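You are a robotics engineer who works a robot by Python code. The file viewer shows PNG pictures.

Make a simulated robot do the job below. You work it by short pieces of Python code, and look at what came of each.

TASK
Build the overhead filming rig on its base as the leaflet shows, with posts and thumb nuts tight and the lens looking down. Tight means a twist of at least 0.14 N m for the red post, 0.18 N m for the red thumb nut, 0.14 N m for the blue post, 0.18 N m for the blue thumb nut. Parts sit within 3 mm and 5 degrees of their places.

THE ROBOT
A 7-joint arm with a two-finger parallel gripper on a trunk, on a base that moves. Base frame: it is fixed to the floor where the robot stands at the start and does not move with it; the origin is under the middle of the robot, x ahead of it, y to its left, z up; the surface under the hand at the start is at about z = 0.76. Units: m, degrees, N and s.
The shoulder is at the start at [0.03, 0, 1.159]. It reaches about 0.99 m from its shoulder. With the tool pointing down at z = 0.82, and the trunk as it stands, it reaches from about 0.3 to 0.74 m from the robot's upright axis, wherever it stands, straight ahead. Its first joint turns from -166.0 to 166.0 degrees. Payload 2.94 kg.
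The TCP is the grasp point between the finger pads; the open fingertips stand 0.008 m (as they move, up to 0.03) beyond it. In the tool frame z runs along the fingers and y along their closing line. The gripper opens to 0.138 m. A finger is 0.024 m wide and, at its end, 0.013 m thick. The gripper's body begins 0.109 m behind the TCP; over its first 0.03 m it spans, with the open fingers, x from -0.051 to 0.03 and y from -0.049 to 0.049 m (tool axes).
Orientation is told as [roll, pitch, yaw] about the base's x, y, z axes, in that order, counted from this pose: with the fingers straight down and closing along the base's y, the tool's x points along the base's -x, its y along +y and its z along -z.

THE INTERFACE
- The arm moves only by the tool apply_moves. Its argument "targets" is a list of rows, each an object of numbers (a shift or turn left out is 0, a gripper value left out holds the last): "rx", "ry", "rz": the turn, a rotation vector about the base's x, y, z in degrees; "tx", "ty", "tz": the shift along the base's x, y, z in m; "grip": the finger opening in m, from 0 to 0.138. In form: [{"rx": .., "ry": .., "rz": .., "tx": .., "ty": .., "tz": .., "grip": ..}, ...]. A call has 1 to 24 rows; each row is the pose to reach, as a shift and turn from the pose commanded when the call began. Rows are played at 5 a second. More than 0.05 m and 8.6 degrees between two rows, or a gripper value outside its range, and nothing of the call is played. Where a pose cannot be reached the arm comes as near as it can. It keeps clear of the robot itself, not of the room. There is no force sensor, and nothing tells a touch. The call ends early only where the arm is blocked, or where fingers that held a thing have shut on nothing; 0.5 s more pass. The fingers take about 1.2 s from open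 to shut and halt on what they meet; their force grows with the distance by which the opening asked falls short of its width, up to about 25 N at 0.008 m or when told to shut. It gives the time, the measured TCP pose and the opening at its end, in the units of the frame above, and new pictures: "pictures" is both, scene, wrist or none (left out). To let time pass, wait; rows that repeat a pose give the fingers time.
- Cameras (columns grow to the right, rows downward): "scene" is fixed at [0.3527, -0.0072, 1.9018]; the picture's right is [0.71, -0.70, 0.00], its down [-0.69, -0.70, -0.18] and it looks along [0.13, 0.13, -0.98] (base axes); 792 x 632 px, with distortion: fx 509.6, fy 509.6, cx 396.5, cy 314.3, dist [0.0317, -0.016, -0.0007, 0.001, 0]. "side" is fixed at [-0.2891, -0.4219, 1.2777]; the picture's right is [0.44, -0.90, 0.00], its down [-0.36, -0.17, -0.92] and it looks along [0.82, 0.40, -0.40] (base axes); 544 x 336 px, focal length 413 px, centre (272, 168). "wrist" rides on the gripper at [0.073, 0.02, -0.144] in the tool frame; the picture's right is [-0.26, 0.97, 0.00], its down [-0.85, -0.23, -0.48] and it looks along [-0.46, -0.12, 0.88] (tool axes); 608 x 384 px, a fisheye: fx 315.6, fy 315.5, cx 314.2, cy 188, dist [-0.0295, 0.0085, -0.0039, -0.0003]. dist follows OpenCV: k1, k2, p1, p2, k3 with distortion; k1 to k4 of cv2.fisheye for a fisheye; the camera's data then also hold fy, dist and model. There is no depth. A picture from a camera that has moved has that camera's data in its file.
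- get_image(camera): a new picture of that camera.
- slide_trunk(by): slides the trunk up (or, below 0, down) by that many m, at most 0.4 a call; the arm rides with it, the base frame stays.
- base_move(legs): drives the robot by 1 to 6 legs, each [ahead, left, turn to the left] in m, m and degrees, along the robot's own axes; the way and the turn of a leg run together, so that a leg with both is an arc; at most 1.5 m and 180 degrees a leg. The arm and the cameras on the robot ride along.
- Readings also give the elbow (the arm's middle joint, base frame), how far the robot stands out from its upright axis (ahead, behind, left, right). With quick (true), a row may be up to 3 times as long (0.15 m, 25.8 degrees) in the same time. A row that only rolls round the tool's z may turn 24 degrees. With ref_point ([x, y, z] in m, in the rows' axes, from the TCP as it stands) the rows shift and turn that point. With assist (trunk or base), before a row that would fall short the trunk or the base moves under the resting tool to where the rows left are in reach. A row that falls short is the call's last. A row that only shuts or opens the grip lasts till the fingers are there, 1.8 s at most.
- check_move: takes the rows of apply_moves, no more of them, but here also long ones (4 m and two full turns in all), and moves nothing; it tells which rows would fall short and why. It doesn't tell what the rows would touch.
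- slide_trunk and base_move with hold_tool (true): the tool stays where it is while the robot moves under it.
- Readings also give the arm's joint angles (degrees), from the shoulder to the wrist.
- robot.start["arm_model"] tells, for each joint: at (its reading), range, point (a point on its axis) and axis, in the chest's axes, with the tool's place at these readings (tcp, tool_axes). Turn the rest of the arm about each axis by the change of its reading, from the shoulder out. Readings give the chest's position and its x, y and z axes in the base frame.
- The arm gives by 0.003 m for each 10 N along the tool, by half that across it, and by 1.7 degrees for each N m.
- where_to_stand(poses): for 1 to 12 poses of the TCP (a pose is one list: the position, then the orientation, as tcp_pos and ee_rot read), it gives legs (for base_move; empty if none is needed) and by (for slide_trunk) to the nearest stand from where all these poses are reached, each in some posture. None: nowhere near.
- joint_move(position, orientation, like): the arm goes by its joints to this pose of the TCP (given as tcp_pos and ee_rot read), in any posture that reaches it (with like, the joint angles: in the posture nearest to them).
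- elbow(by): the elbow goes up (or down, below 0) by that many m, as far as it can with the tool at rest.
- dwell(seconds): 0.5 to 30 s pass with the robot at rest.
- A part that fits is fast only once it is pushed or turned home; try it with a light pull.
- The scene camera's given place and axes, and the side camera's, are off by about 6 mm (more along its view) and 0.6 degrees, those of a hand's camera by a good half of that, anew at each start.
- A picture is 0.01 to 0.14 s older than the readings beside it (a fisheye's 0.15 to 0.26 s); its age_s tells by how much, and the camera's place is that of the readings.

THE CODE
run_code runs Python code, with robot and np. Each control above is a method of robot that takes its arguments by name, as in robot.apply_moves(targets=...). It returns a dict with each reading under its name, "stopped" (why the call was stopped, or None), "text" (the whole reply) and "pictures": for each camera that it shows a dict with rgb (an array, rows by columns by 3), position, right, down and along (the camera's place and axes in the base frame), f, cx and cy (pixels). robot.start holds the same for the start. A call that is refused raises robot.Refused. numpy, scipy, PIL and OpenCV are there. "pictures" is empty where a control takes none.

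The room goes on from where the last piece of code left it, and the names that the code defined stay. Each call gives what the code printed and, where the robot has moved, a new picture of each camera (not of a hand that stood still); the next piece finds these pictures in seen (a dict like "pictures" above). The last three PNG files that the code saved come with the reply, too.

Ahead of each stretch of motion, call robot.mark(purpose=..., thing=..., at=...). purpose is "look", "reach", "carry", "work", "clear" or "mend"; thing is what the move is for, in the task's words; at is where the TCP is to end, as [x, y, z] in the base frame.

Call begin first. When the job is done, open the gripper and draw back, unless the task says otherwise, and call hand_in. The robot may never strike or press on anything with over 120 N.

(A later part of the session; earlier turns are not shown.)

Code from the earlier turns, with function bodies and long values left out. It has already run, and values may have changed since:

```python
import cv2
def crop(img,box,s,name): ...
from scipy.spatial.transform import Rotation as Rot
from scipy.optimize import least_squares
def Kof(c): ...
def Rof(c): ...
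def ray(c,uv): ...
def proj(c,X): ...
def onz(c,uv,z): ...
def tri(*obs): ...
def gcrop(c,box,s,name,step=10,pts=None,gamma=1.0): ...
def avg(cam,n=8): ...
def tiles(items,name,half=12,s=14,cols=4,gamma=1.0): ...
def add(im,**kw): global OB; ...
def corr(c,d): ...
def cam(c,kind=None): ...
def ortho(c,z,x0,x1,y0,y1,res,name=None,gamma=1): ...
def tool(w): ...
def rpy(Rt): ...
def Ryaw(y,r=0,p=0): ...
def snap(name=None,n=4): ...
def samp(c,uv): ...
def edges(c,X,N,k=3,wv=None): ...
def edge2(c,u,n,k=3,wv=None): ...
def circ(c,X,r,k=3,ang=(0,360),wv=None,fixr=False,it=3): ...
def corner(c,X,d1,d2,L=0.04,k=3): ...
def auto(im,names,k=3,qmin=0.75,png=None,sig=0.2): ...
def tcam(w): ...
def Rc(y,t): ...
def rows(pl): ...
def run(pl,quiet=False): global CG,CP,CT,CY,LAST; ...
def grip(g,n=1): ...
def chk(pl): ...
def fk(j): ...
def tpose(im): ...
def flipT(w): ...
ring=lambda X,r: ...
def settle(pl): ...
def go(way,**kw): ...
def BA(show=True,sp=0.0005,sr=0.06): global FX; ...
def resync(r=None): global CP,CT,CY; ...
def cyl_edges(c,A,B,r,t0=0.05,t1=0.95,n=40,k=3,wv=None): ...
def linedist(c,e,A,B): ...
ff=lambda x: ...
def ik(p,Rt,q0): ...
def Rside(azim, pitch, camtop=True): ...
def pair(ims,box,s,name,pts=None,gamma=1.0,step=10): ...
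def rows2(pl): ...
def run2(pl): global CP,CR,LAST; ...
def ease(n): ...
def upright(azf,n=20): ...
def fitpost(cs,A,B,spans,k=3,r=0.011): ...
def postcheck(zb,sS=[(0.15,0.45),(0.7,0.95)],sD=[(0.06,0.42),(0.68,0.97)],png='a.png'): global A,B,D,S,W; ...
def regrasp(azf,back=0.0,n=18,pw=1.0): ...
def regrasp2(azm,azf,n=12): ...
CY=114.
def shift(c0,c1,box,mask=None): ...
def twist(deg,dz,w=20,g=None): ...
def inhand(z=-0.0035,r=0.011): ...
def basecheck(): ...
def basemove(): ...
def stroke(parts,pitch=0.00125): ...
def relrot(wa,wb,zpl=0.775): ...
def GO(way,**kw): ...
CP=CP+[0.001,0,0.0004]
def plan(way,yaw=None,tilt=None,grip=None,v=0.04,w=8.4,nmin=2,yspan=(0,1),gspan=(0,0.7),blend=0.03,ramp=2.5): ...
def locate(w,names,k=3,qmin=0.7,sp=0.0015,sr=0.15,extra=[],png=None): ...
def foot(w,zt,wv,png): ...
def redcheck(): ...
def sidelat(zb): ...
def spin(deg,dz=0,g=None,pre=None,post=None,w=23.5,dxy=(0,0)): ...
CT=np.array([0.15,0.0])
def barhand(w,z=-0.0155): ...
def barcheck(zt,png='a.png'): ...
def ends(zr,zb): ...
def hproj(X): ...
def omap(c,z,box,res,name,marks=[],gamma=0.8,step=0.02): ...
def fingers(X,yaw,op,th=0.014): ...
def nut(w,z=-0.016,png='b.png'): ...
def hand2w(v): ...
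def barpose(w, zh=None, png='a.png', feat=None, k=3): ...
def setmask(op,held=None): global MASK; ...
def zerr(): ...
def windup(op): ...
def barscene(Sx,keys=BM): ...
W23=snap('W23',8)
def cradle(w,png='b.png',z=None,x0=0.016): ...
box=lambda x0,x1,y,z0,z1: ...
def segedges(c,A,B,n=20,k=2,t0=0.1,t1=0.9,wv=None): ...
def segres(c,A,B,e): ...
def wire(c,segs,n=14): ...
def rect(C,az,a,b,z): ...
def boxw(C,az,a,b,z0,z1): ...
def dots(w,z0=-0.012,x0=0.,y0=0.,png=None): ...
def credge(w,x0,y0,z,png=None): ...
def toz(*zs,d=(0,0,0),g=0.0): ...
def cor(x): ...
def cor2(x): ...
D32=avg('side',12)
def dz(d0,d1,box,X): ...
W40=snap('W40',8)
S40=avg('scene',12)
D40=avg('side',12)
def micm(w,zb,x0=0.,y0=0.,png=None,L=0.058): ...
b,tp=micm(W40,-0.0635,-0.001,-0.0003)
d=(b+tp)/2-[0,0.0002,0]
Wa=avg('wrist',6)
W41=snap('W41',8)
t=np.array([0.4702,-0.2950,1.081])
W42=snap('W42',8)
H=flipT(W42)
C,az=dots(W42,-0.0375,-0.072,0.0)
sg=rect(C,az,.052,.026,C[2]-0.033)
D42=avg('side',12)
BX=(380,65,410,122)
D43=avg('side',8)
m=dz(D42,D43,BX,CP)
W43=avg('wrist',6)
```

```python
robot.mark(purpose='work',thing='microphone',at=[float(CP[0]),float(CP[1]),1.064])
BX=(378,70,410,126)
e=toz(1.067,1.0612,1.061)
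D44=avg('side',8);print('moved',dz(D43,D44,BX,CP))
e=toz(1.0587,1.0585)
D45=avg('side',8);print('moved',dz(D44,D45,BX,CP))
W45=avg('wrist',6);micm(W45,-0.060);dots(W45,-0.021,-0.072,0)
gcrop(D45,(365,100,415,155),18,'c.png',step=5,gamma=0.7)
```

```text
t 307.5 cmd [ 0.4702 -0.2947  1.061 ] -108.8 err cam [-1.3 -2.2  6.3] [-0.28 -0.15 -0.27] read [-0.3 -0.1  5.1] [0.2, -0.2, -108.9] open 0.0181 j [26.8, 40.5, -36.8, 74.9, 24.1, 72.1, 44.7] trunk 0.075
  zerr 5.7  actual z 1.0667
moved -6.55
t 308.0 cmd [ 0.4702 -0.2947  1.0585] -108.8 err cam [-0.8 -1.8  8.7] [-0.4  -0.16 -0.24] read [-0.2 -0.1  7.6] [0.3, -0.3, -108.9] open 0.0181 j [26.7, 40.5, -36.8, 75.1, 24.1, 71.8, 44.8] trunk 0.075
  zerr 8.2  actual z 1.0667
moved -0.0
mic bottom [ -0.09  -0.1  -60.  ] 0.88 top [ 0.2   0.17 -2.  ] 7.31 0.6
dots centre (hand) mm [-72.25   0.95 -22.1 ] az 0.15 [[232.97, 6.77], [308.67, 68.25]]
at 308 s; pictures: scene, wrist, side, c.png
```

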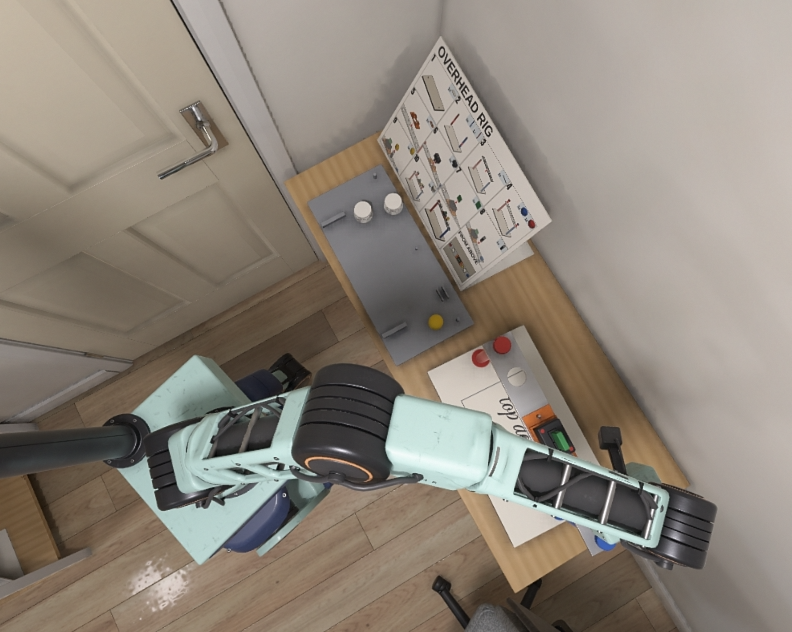

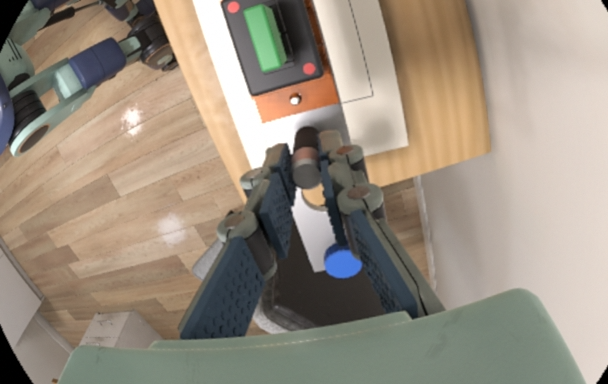

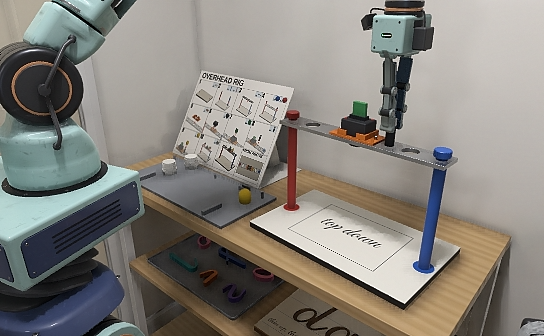

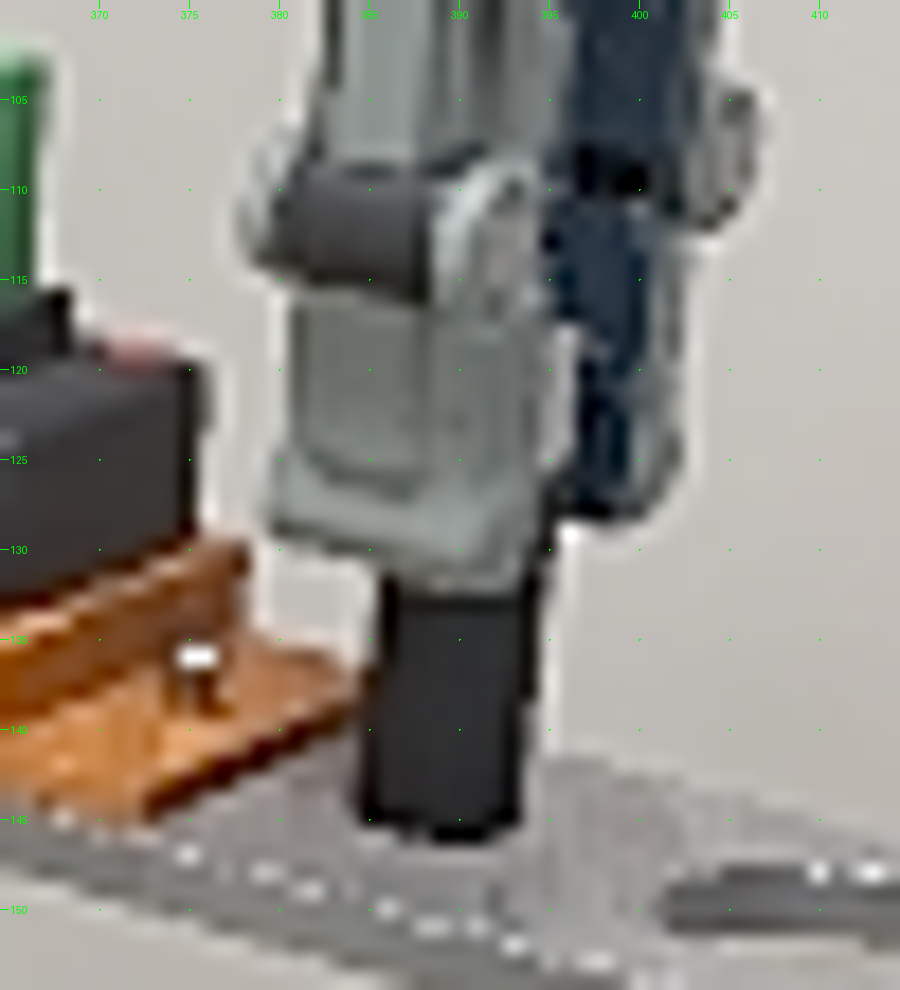

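```python
e=toz(1.064,1.0667,1.0668)
D46=avg('side',8);print('moved',dz(D45,D46,BX,CP))
W46=avg('wrist',6);micm(W46,-0.060);dots(W46,-0.022,-0.072,0)
# foam silhouette fit
def yellow_contour(c,X,half):
    u=proj(c,X);x0,y0=int(u[0]-half),int(u[1]-half);a=np.asarray(c['rgb'],np.float32)[y0:y0+2*half,x0:x0+2*half]
    a=cv2.resize(a,None,fx=6,fy=6,interpolation=cv2.INTER_CUBIC)
    m=((a[...,1]-a[...,2])/(a[...,1]+a[...,2]+1)>0.3).astype(np.uint8)
    k=max(cv2.findContours(m,cv2.RETR_EXTERNAL,cv2.CHAIN_APPROX_NONE)[0],key=cv2.contourArea)[:,0]
    return (k[::8]+0.5)/6-0.5+[x0,y0]
F0=np.array([0.534,0.064,0.79])
V=[(cam('W23'),32),(cam('W20'),45),(cam('W41'),28),(cam(S40),12),(cam(D40),12)]
V=[(c,yellow_contour(c,F0,h)) for c,h in V]
def foam(x):
    cx,cy,R,zt,ft,fb=x;P=[]
    for a in np.radians(np.linspace(0,90,7)):
        P.append(ring([cx,cy,zt-ft+ft*np.sin(a)],R-ft+ft*np.cos(a)));P.append(ring([cx,cy,0.7702+fb-fb*np.sin(a)],R-fb+fb*np.cos(a)))
    return np.vstack(P)
def sil(c,P,e):
    h=cv2.convexHull(proj(c,P).astype(np.float32));return np.array([cv2.pointPolygonTest(h,(float(u),float(v)),True) for u,v in e])
s=least_squares(lambda x:np.concatenate([sil(c,foam(x),e) for c,e in V]),[0.534,0.064,0.0165,0.812,0.012,0.005],diff_step=None,loss='soft_l1',f_scale=0.5,x_scale=1e-3,jac=lambda x:np.array([(np.concatenate([sil(c,foam(x+d),e) for c,e in V])-np.concatenate([sil(c,foam(x-d),e) for c,e in V]))/2e-4 for d in np.eye(6)*1e-4]).T)
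FO=s.x;print(FO,np.std(s.fun))
gcrop(W23,(30,195,100,265),12,'a.png',pts=proj(cam('W23'),foam(FO)),gamma=0.7)
gcrop(W23,(530,205,600,280),12,'b.png',step=0)
gcrop(D32,(195,40,325,215),5.5,'c.png')
```

```text
t 308.8 cmd [ 0.4702 -0.2947  1.0668] -108.8 err cam [-0.6 -1.3 -0.1] [-0.23  0.03 -0.13] read [-0.  -0.2 -0.7] [0.2, -0.2, -108.9] open 0.0181 j [26.6, 40.3, -36.8, 75.1, 23.9, 72.0, 44.9] trunk 0.075
  zerr -0.4  actual z 1.0664
moved 0.0
mic bottom [ -0.12  -0.14 -60.  ] 0.88 top [ 0.22  0.25 -2.  ] 7.32 0.65
dots centre (hand) mm [-72.28   0.84 -22.18] az 0.23 [[232.75, 6.86], [308.5, 68.18]]
[0.5353 0.0652 0.0149 0.8111 0.0162 0.007 ] 0.8823720448557074
at 309 s; pictures: scene, wrist, side, a.png, b.png, c.png
```

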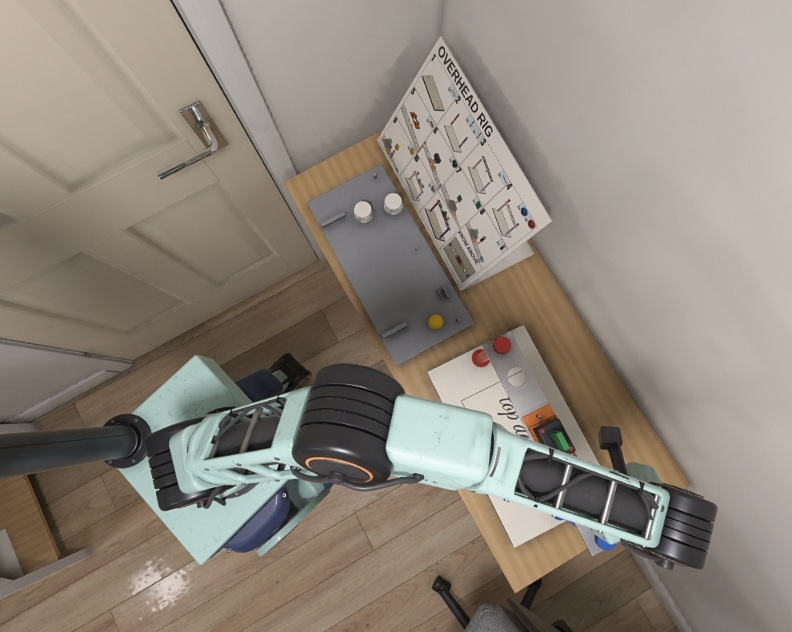

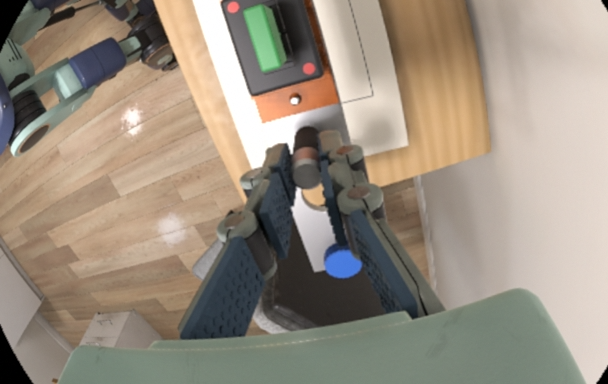

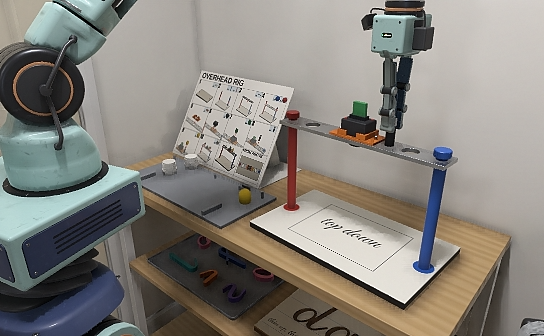

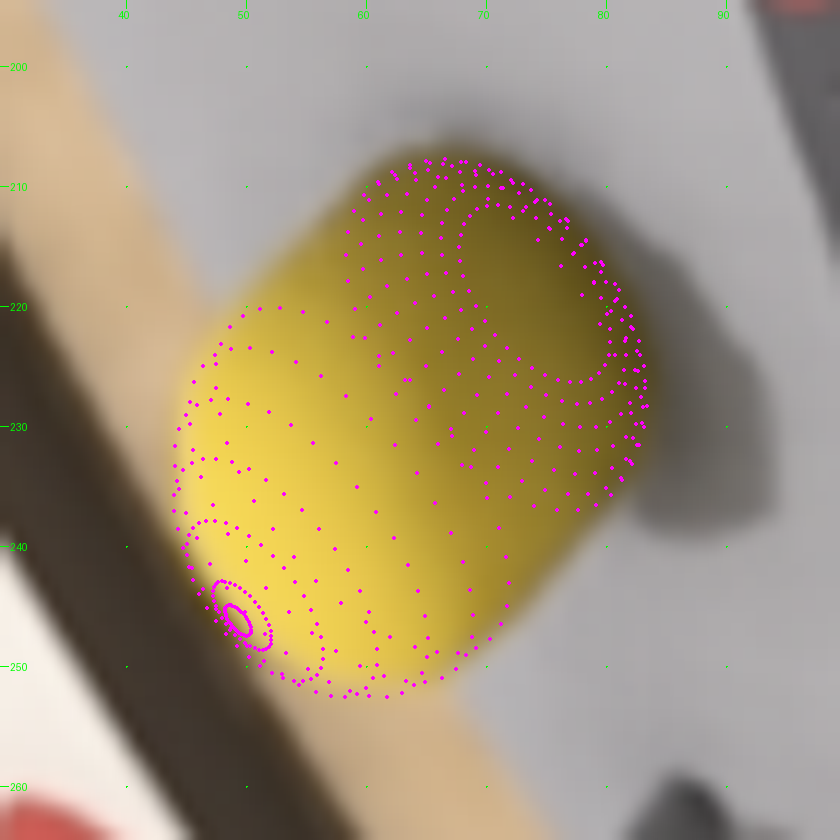

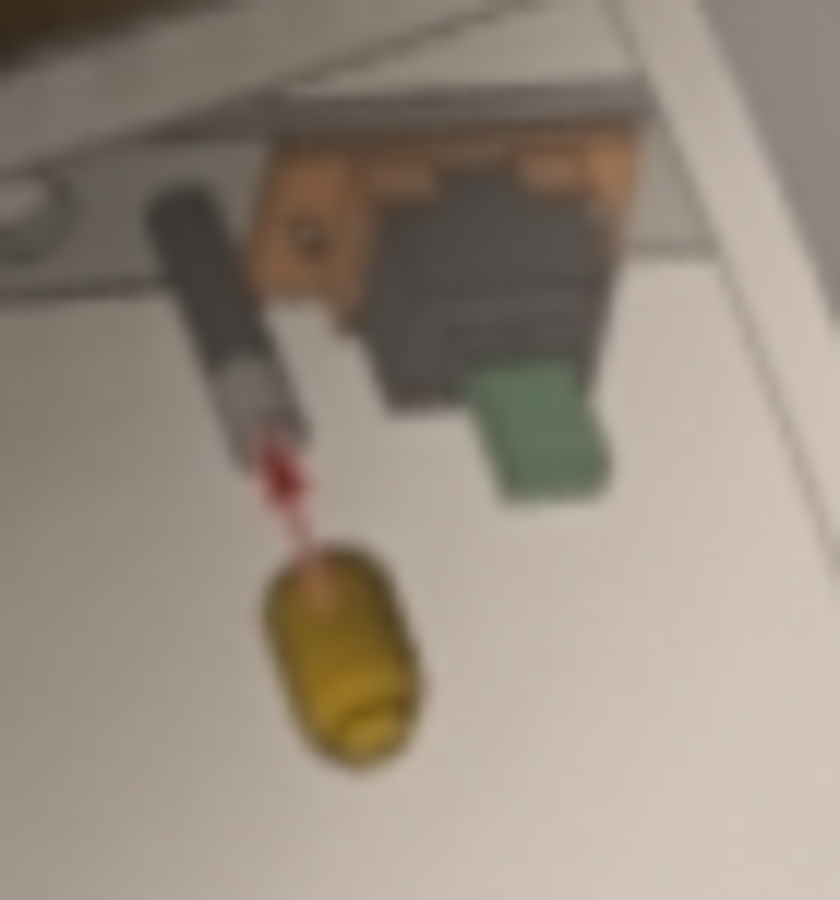

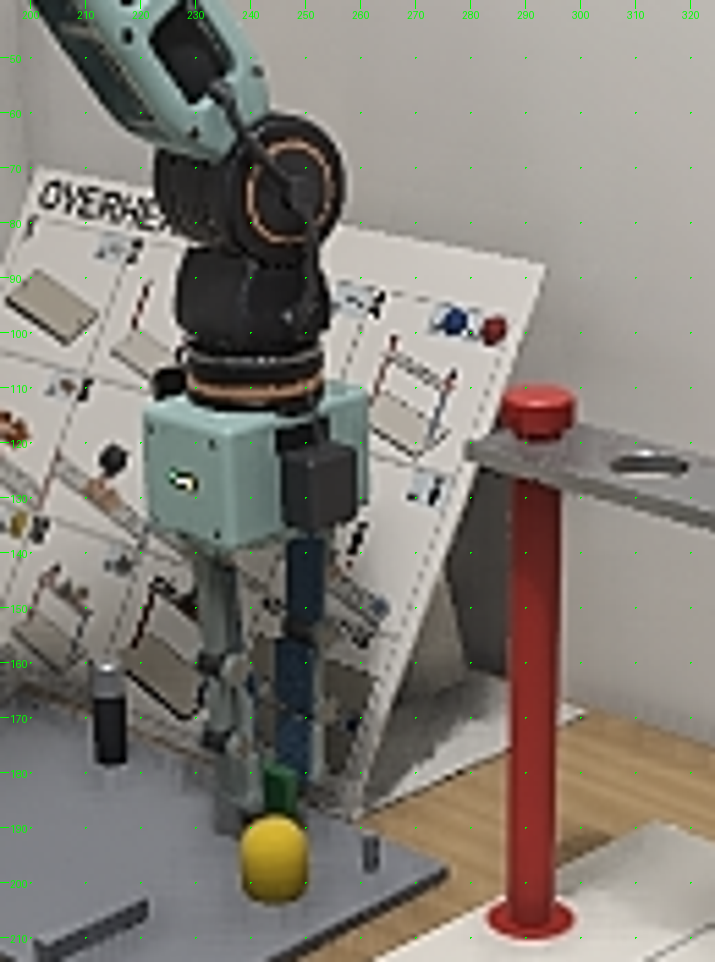

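```python
MSEAT=CP.copy();MSEAT[2]=1.066
robot.mark(purpose='clear',thing='microphone',at=[float(CP[0]),float(CP[1]),1.13])
run([(MSEAT,CY,CT,0.05)])
tg=np.array([FO[0]+0.0002,FO[1]+0.001,0.811])
robot.mark(purpose='reach',thing='yellow foam',at=[float(FO[0]),float(FO[1]),0.8075])
GO([[CP[0],CP[1],1.135],[tg[0],tg[1],1.10],tg],v=0.048,blend=0.035,ramp=3.5)
W47=snap('W47',8);H=flipT(W47)
S47=avg('scene',12);D47=avg('side',12)
c=cam('W47')
gcrop(W47,(255,105,365,215),9,'a.png',pts=proj(c,foam(FO)),gamma=0.7)
gcrop(D47,(325,90,425,155),11,'c.png',step=5,gamma=0.7)
```

```text
t 309.5 cmd [ 0.4702 -0.2947  1.066 ] -108.8 err cam [ 0.8 -1.   0.5] [-0.34 -0.05 -0.21] read [ 1.   0.8 -0.8] [0.2, -0.2, -108.9] open 0.0495 j [26.5, 40.3, -36.8, 75.1, 24.0, 72.0, 45.0] trunk 0.075
20 rows
t 313.7 cmd [0.5355 0.0662 0.811 ] -108.8 err cam [-1.9 -1.2  0. ] [ 0.16 -0.01  0.16] read [-1.4  1.4 -0.7] [-0.1, 0.3, -108.5] open 0.0495 j [-5.8, 46.9, -18.6, 111.3, 31.6, 26.8, 72.6] trunk 0.075
tool [0.5336 0.065  0.811 ] [  -0.04    0.16 -108.59]
at 314 s; pictures: scene, wrist, side, a.png, c.png
```

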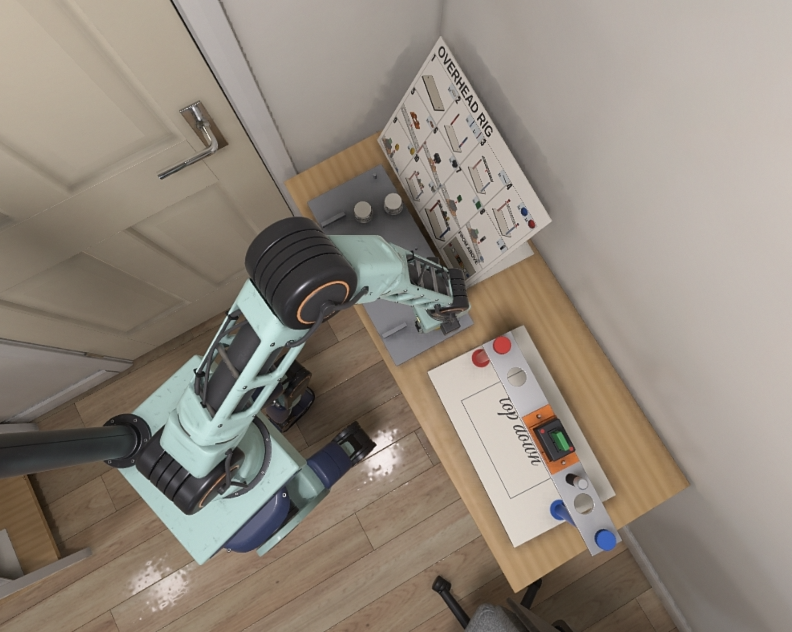

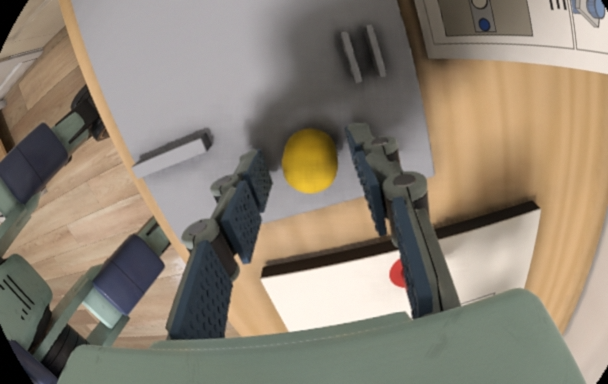

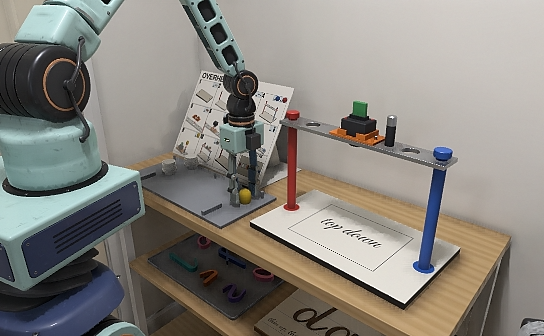

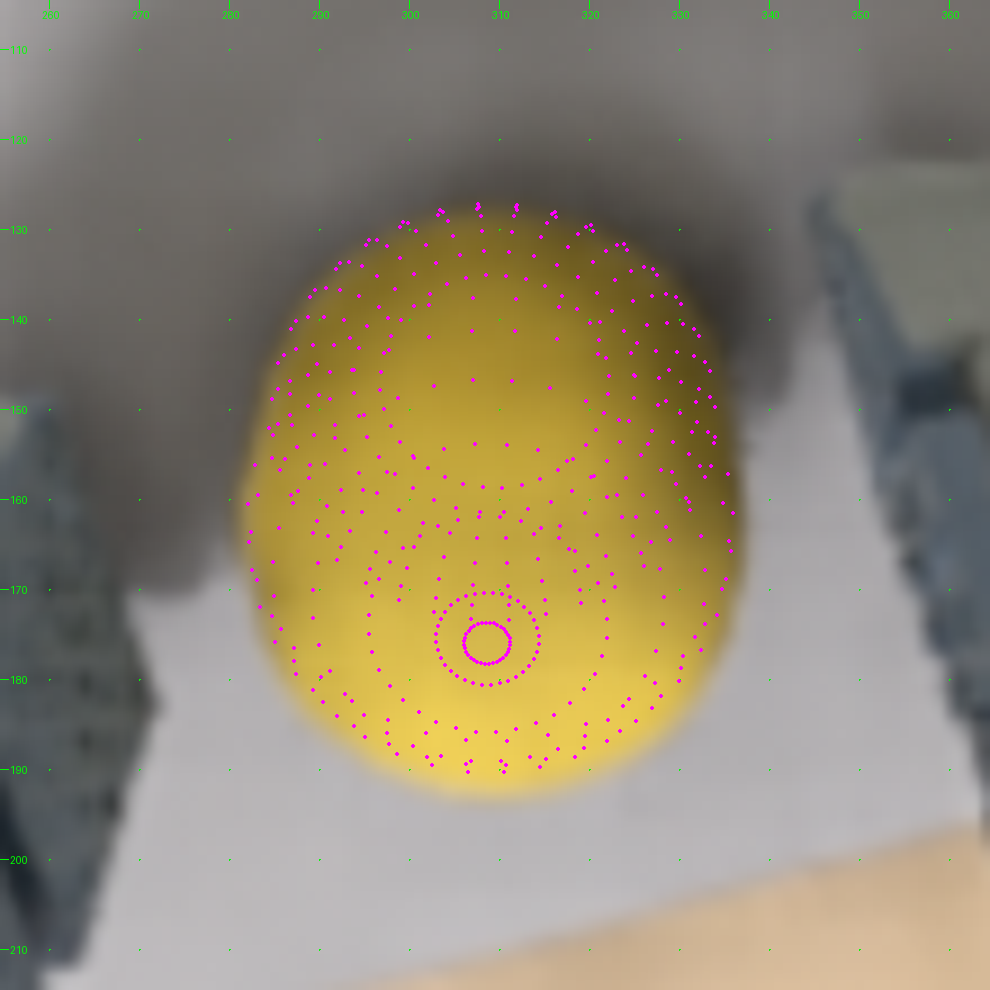

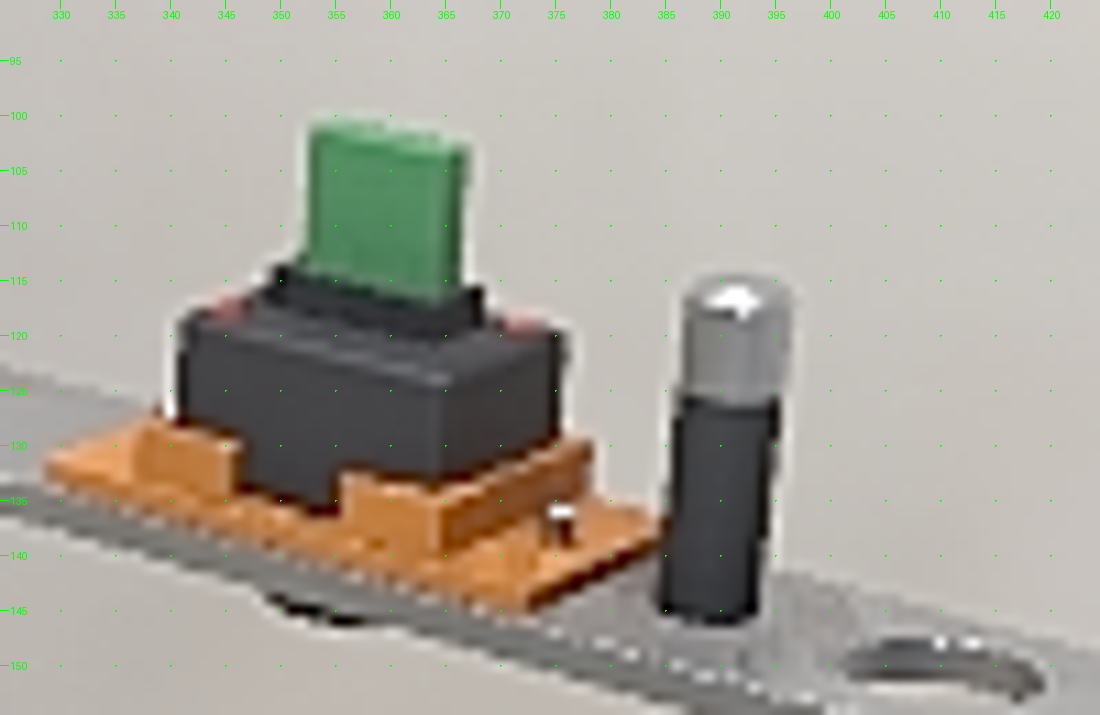

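```python
def sil_edges(c,P,k=2.5,n=70,mask=None):
    h=cv2.convexHull(proj(c,P).astype(np.float32))[:,0].astype(float);h=np.vstack([h,h[0]])
    s_=np.r_[0,np.cumsum(np.linalg.norm(np.diff(h,axis=0),axis=1))];q=np.linspace(0,s_[-1],n,endpoint=False)
    u=np.c_[np.interp(q,s_,h[:,0]),np.interp(q,s_,h[:,1])];t=np.roll(u,-1,0)-np.roll(u,1,0);t/=np.linalg.norm(t,axis=1)[:,None]
    nn=np.c_[-t[:,1],t[:,0]]
    if mask is not None: ok=mask(u);u,nn=u[ok],nn[ok]
    return edge2(c,u,nn,k,None)
def nls(f,x,h=1e-4,fs=0.3):
    return least_squares(f,x,loss='cauchy',f_scale=fs,x_scale=1e-3,max_nfev=25,jac=lambda x:np.array([(f(x+d)-f(x-d))/(2*h) for d in np.eye(len(x))*h]).T)
CS=[cam(n) for n in('W47','W23','W20','W41','W29')]
x=np.r_[FO,np.zeros(2*len(CS))];x[2]=0.0153;x[4]=0.0145
def fo(x,i): y=x[:6].copy();y[:2]+=x[6+2*i:8+2*i];return foam(y)
for it in range(3):
    E=[sil_edges(c,fo(x,i),3 if it==0 else 1.5) for i,c in enumerate(CS)]
    s=nls(lambda x:np.concatenate([sil(c,fo(x,i),E[i]) for i,c in enumerate(CS)]+[x[6:]/0.003]),x);x=s.x
FO=x[:6];print(FO,(x[6:]*1000).round(1),np.median(np.abs(s.fun)))
def foamh(x,zb): 
    P=foam(np.r_[0,0,FO[2:]])-[0,0,0.7702];return P+[x[0],x[1],zb]+(np.outer(P[:,2],[x[2],0,0])/0.04 if len(x)>2 else 0)
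def foamm(w,zb,x0=(0,0),mask=None,png=None):
    H=flipT(w);x=np.array(x0,float)
    for it in range(3):
        e=sil_edges(H,foamh(x,zb),3 if it==0 else 1.5,n=120,mask=mask);s=nls(lambda x:sil(H,foamh(x,zb),e),x);x=s.x
    print('foam in hand',(x*1000).round(2),len(e),round(np.median(np.abs(s.fun)),2))
    if png: gcrop(w,(255,105,365,215),9,png,pts=e,gamma=0.7)
    return x
d=foamm(W47,-0.041,(0,0.0015),png='b.png');assert np.abs(d).max()<0.003
t=CP+hand2w([d[0],d[1]-0.0002,0]);t[2]=0.8075
run([(t,CY,CT,0.039),(t,CY,CT,0.0)])
mk=lambda u:(u[:,0]>283)&(u[:,0]<328)
Wa=avg('wrist',6);foamm(Wa,-0.0378,mask=mk)
robot.mark(purpose='carry',thing='yellow foam',at=[0.4702,-0.2947,1.08])
run([(t+[0,0,dz_],CY,CT,0.0) for dz_ in(0.004,0.014,0.026,0.030)])
W48=snap('W48',8);FH=foamm(W48,-0.0378,mask=mk,png='a.png')
```

```text
[0.5347 0.0646 0.0158 0.8102 0.017  0.0068] [-0.  -0.8  0.3  1.4  0.3  0.4 -1.3 -1.3 -0.1  0.2] 0.18751236761242862
foam in hand [0.9  1.45] 119 0.2
t 314.4 cmd [0.5364 0.0649 0.8075] -108.8 err cam [-0.5 -0.5 -0.7] [ 0.3  -0.06  0.13] read [ 1.5  0.1 -1.4] [-0.1, 0.3, -108.6] open 0.0307 j [-5.5, 47.4, -18.5, 110.7, 31.6, 26.9, 72.5] trunk 0.075
foam in hand [0.57 0.  ] 64 0.21
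t 315.5 cmd [0.5364 0.0649 0.8375] -108.8 err cam [-1.4 -0.6  1.4] [ 0.14 -0.03  0.18] read [-0.8  0.5 -0.6] [0.0, 0.3, -108.6] open 0.0307 j [-7.4, 43.5, -21.0, 111.7, 29.9, 30.0, 74.0] trunk 0.075
tool [0.5349 0.0644 0.8389] [  -0.01    0.14 -108.57]
foam in hand [ 0.5  -0.06] 64 0.16
at 316 s; pictures: scene, wrist, side, b.png, a.png
```

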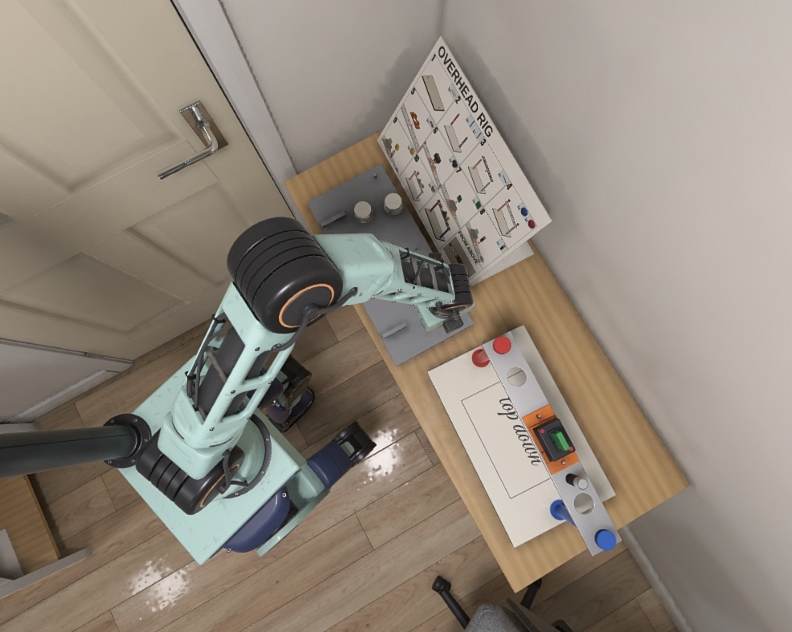

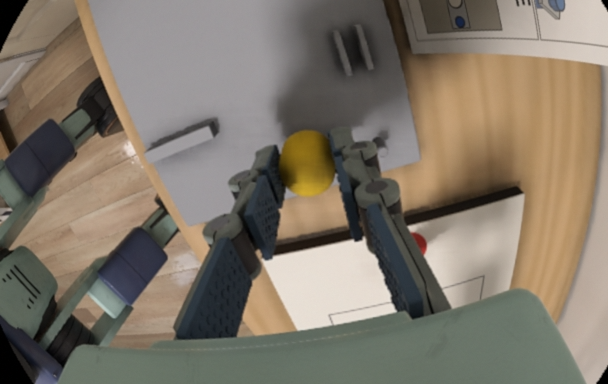

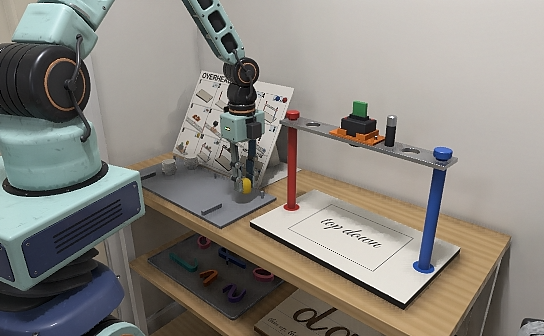

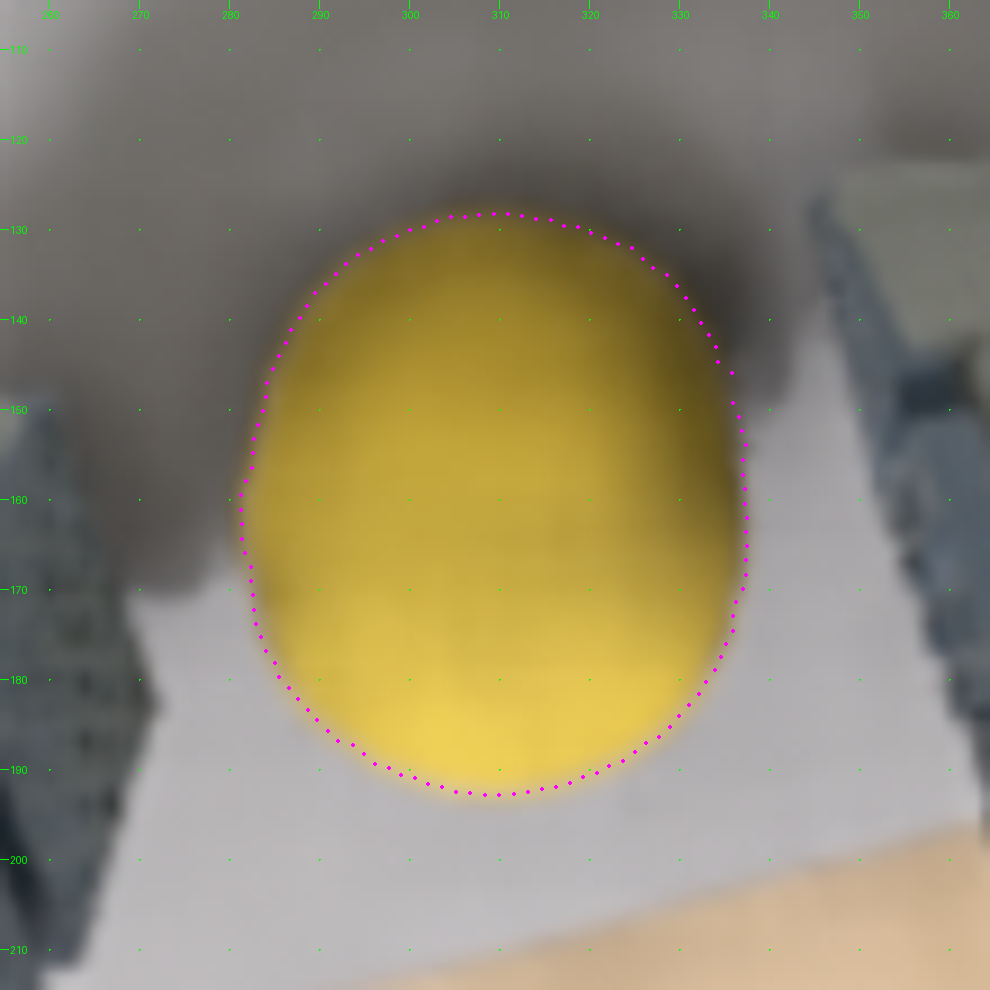

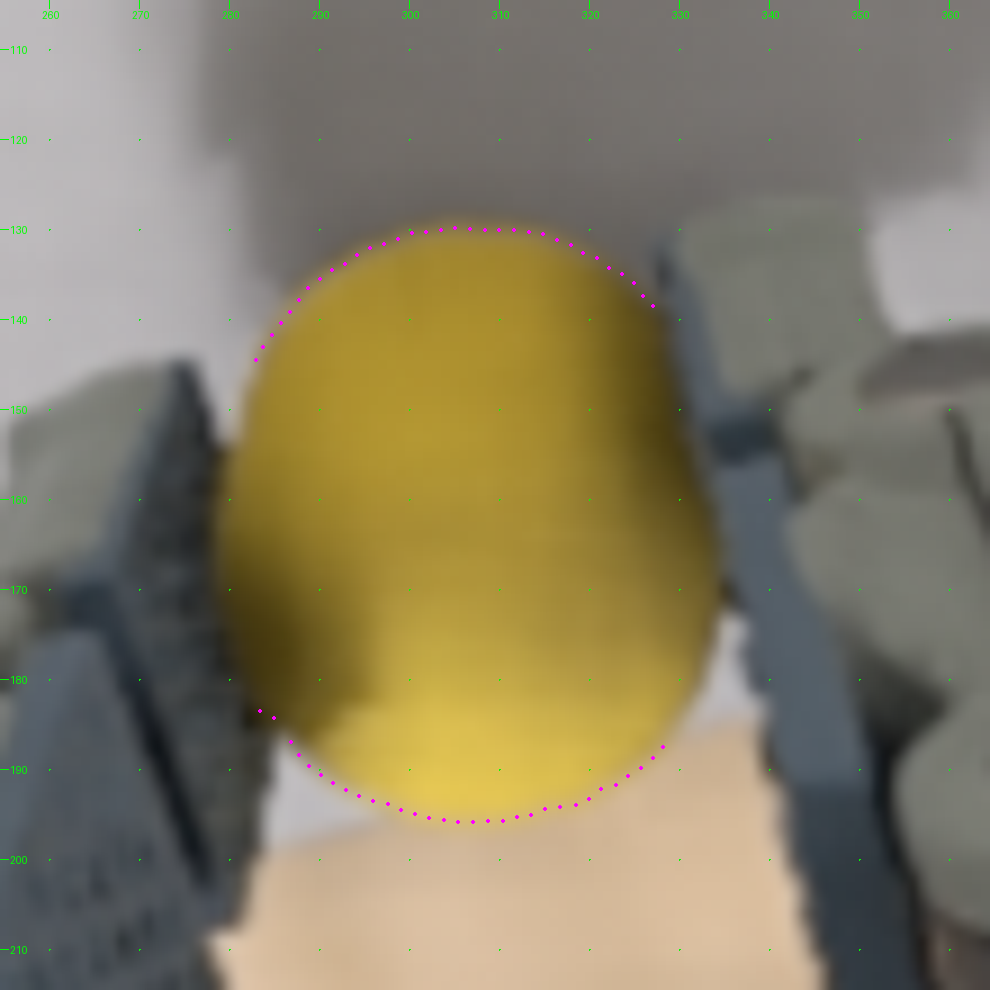

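```python
t=MSEAT+hand2w([-0.0005,0.0002,0]);t[2]=1.1055
GO([[CP[0],CP[1],1.11],[0.51,-0.10,1.14],[t[0],t[1],1.14],t],grip=0.0,gspan=(0,1),v=0.042,ramp=4.5,blend=0.04)
W49=snap('W49',8);FH=foamm(W49,-0.0378,mask=mk,png='a.png')
C,az=dots(W49,-0.062,-0.072,0.0)
D49=avg('side',12);gcrop(D49,(368,85,418,140),18,'c.png',step=5,gamma=0.7)
```

```text
21 rows
t 319.9 cmd [ 0.4706 -0.2943  1.1055] -108.8 err cam [-0.7 -1.1  0.7] [ 0.22 -0.06  0.21] read [ 0.8  0.4 -2.2] [-0.1, 0.3, -108.5] open 0.0307 j [26.2, 39.3, -39.0, 71.0, 24.3, 77.8, 44.7] trunk 0.075
tool [ 0.4698 -0.2954  1.1062] [  -0.01    0.23 -108.54]
foam in hand [0.61 0.07] 61 0.13
dots centre (hand) mm [-71.29   1.47 -62.96] az -0.34 [[249.78, 11.93], [310.35, 62.56]]
at 320 s; pictures: scene, wrist, side, a.png, c.png
```

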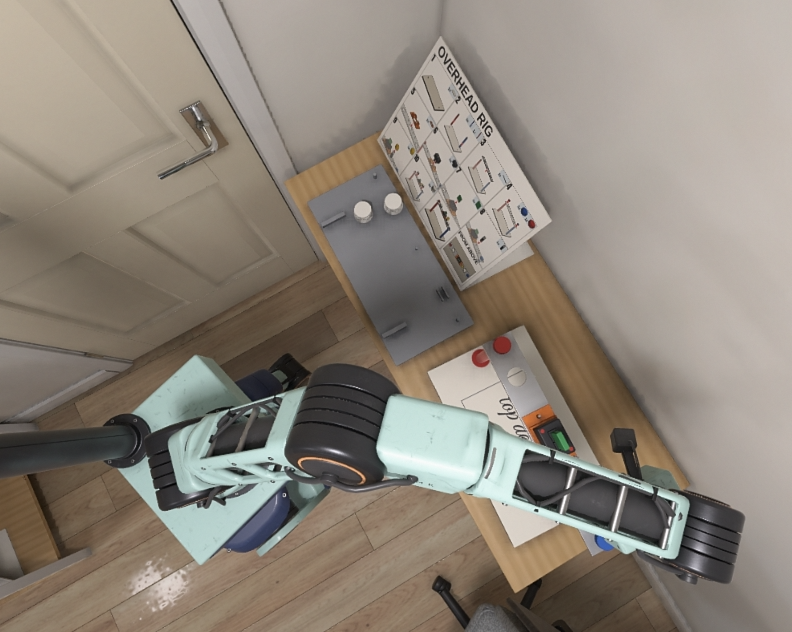

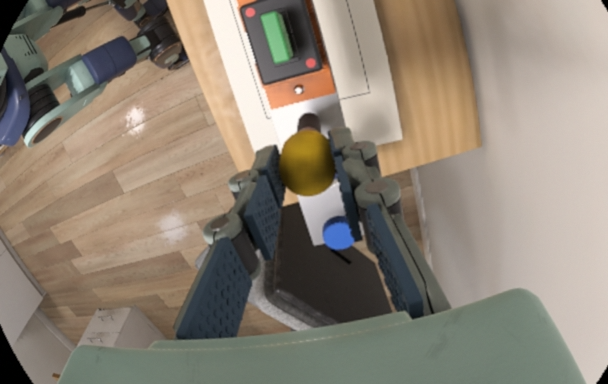

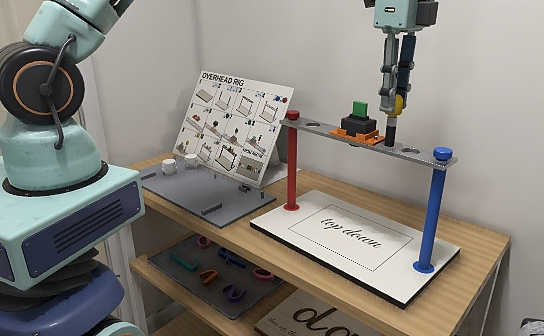

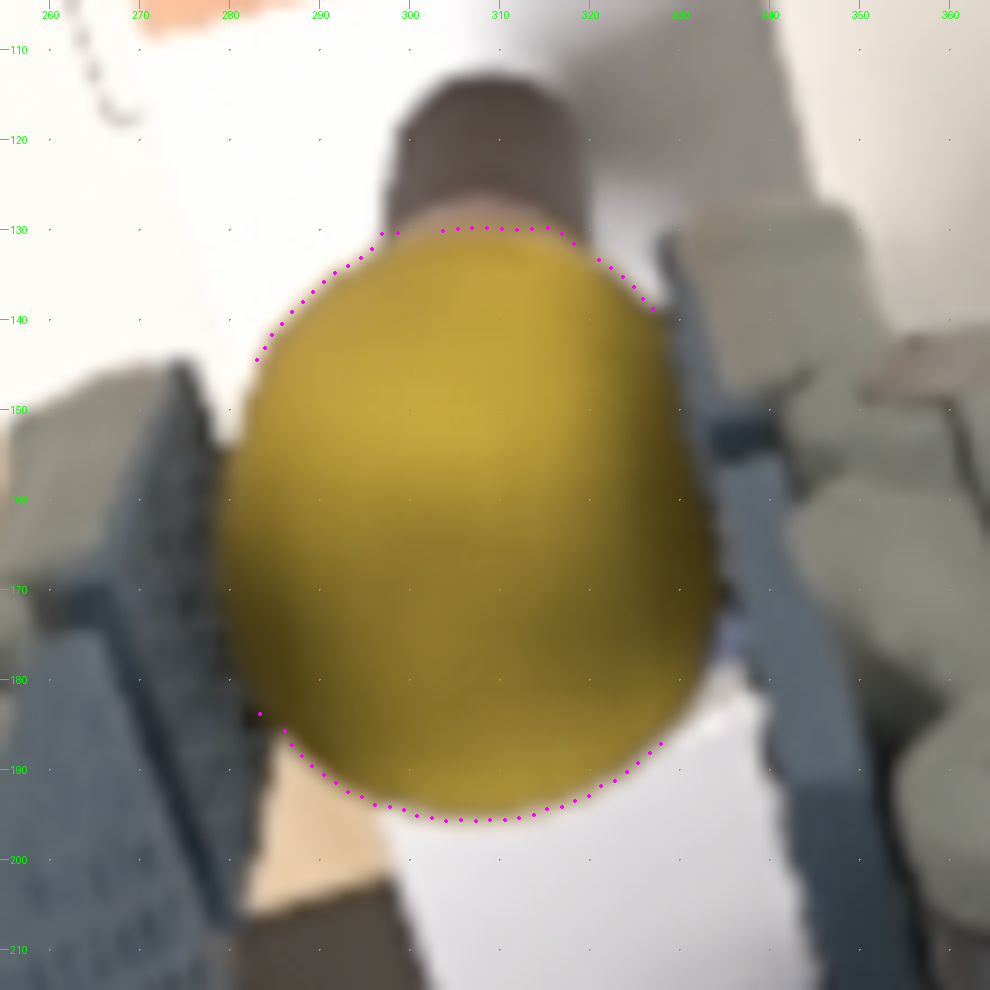

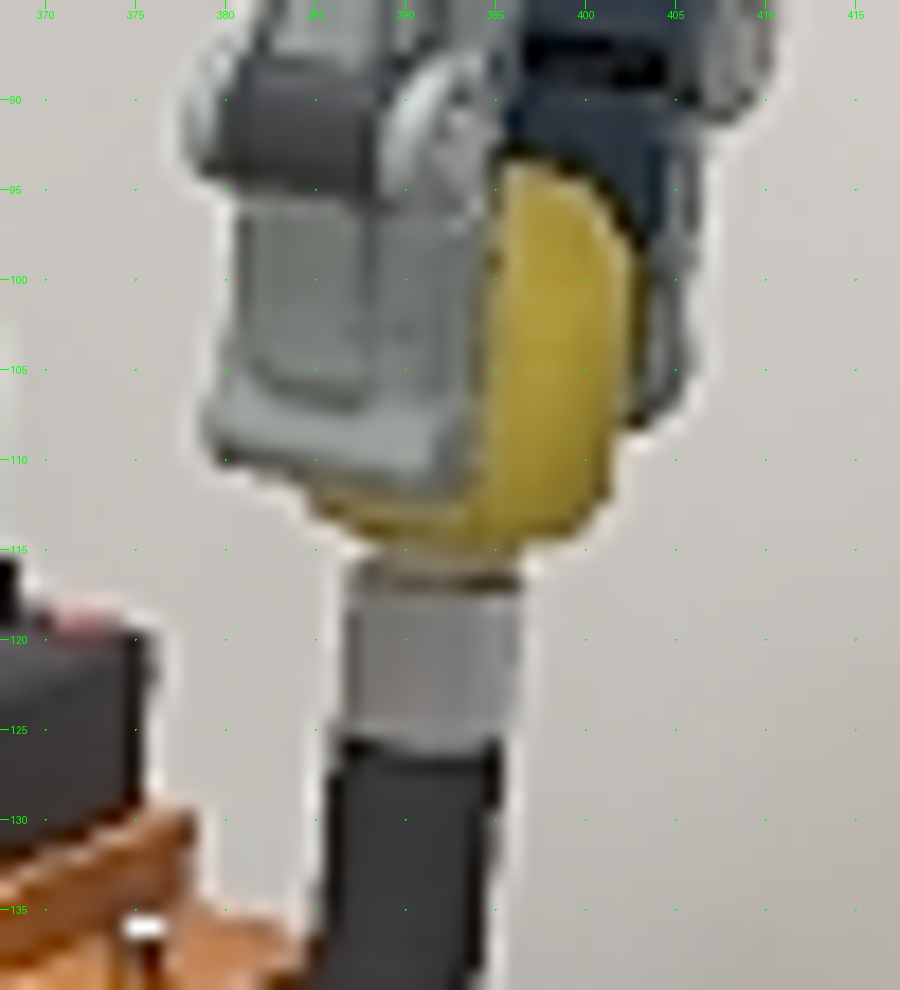

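```python
H=flipT(W49)
b=circ(H,[0.0008,0,-0.1008],0.009,3,ang=(85,245),fixr=True);print(b['X']*1000,b['q'])
c=cam(D49);X0=np.array([0.4700,-0.2957,1.006]);v=np.cross(X0-c['position'],[0,0,1]);v/=np.linalg.norm(v);print('view right in hand',Rot.from_euler('z',-CY,degrees=True).apply(v))
mic=lambda x:np.vstack([ring(X0+v*x[0]+[0,0,x[1]+z],0.009) for z in(0,0.056)]+[ring(X0+v*x[0]+[0,0,x[1]+0.058],0.0073)])
x=np.zeros(2);c47=cam(D47)
for it in range(3):
    e1=sil_edges(c47,mic(x),2 if it==0 else 1.2,n=90);x=nls(lambda x:sil(c47,mic(x),e1),x).x
print('mic',x*1000,np.median(sil(c47,mic(x),e1)))
fm=lambda y:foamh([0,0],0)+X0+v*y[0]+[0,0,0.062+y[1]]
y=x.copy()
for it in range(3):
    e2=sil_edges(c,fm(y),1.5 if it==0 else 1.0,n=90,mask=lambda u:((u[:,0]>397)|((u[:,1]>111.5)&(u[:,0]<388))));y=nls(lambda y:sil(c,fm(y),e2),y).x
print('foam',y*1000)
gcrop(D49,(368,85,418,140),18,'c.png',step=5,gamma=0.7,pts=np.vstack([e1,e2,cv2.convexHull(proj(c,fm(x)).astype(np.float32))[:,0]]))
```

```text
[   1.5232    0.0236 -100.8   ] 0.8833333333333333
view right in hand [0.8813 0.4725 0.    ]
mic [-0.6374  0.2645] 0.10207582958806231
foam [-0.5323 -1.1779]
at 320 s; pictures: c.png
```

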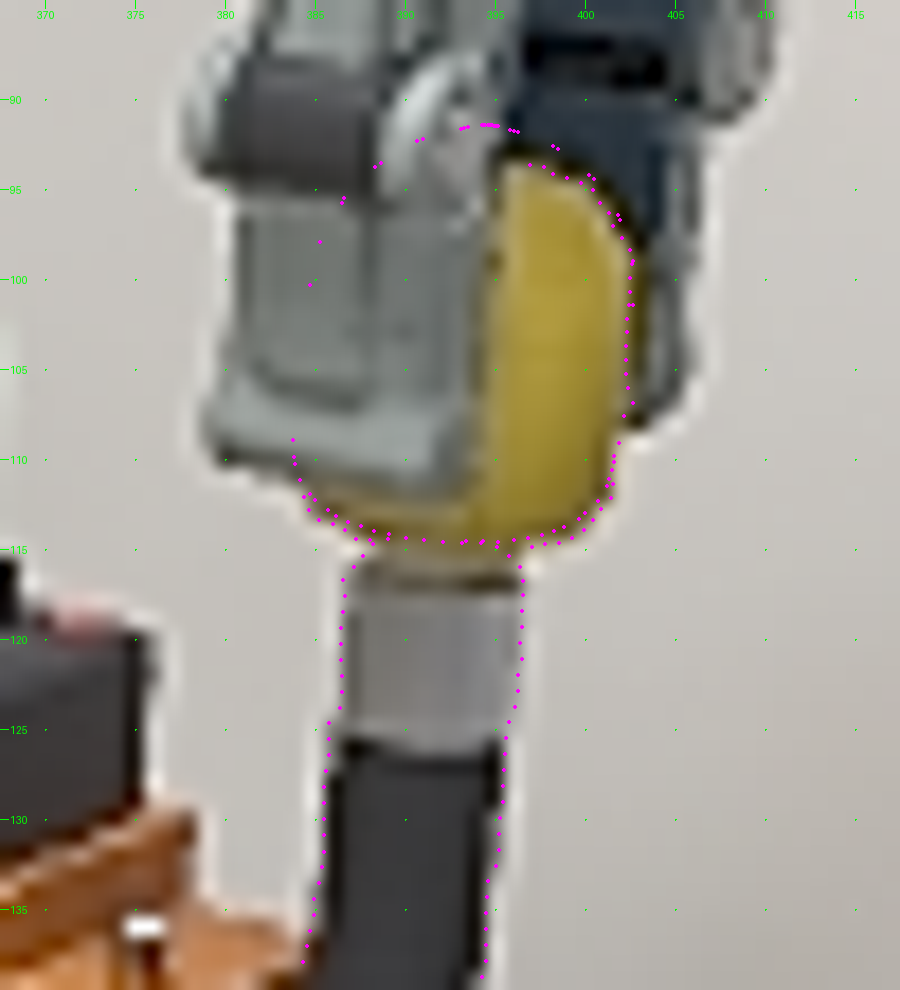

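```python
e=toz(1.103,1.0977,1.0975,d=(0.00035,0,0))
def st():
    w=avg('wrist',6);foamm(w,-0.0378,mask=mk);C,az=dots(w,1.0435-CP[2]-zerr(),-0.072,0.001);z=1.0435-C[2];print('   z by dots %.4f lag %.1f'%(z,(z-CP[2])*1000));return z-CP[2]
l=st()
if l<0.0018:
    robot.mark(purpose='work',thing='yellow foam',at=[float(CP[0]),float(CP[1]),1.082])
    e=toz(1.093,1.0882,1.088);l=st()
D50=avg('side',12);gcrop(D50,(368,85,418,150),16,'c.png',step=5,gamma=0.7)
```

```text
t 320.6 cmd [ 0.4704 -0.2946  1.0975] -108.8 err cam [-1.1 -0.6  0.4] [ 0.21 -0.07  0.17] read [ 1.9  0.2 -0.3] [-0.1, 0.3, -108.5] open 0.0307 j [26.2, 39.6, -38.9, 71.8, 24.4, 76.7, 44.5] trunk 0.075
  zerr 0.1  actual z 1.0976
foam in hand [0.58 0.11] 64 0.22
dots centre (hand) mm [-71.31   1.24 -55.2 ] az -0.21 [[246.93, 11.41], [309.95, 63.74]]
   z by dots 1.0987 lag 1.2
t 321.4 cmd [ 0.4704 -0.2946  1.088 ] -108.8 err cam [-0.3 -0.8  0.8] [ 0.32 -0.    0.07] read [-0.4 -0.4 -0.1] [-0.1, 0.3, -108.5] open 0.0307 j [26.1, 39.9, -38.6, 72.8, 24.6, 75.6, 44.3] trunk 0.075
  zerr 0.4  actual z 1.0884
foam in hand [0.57 0.13] 62 0.21
dots centre (hand) mm [-71.34   1.27 -46.07] az -0.22 [[243.89, 10.49], [309.88, 65.21]]
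   z by dots 1.0896 lag 1.6
at 321 s; pictures: scene, wrist, side, c.png
```

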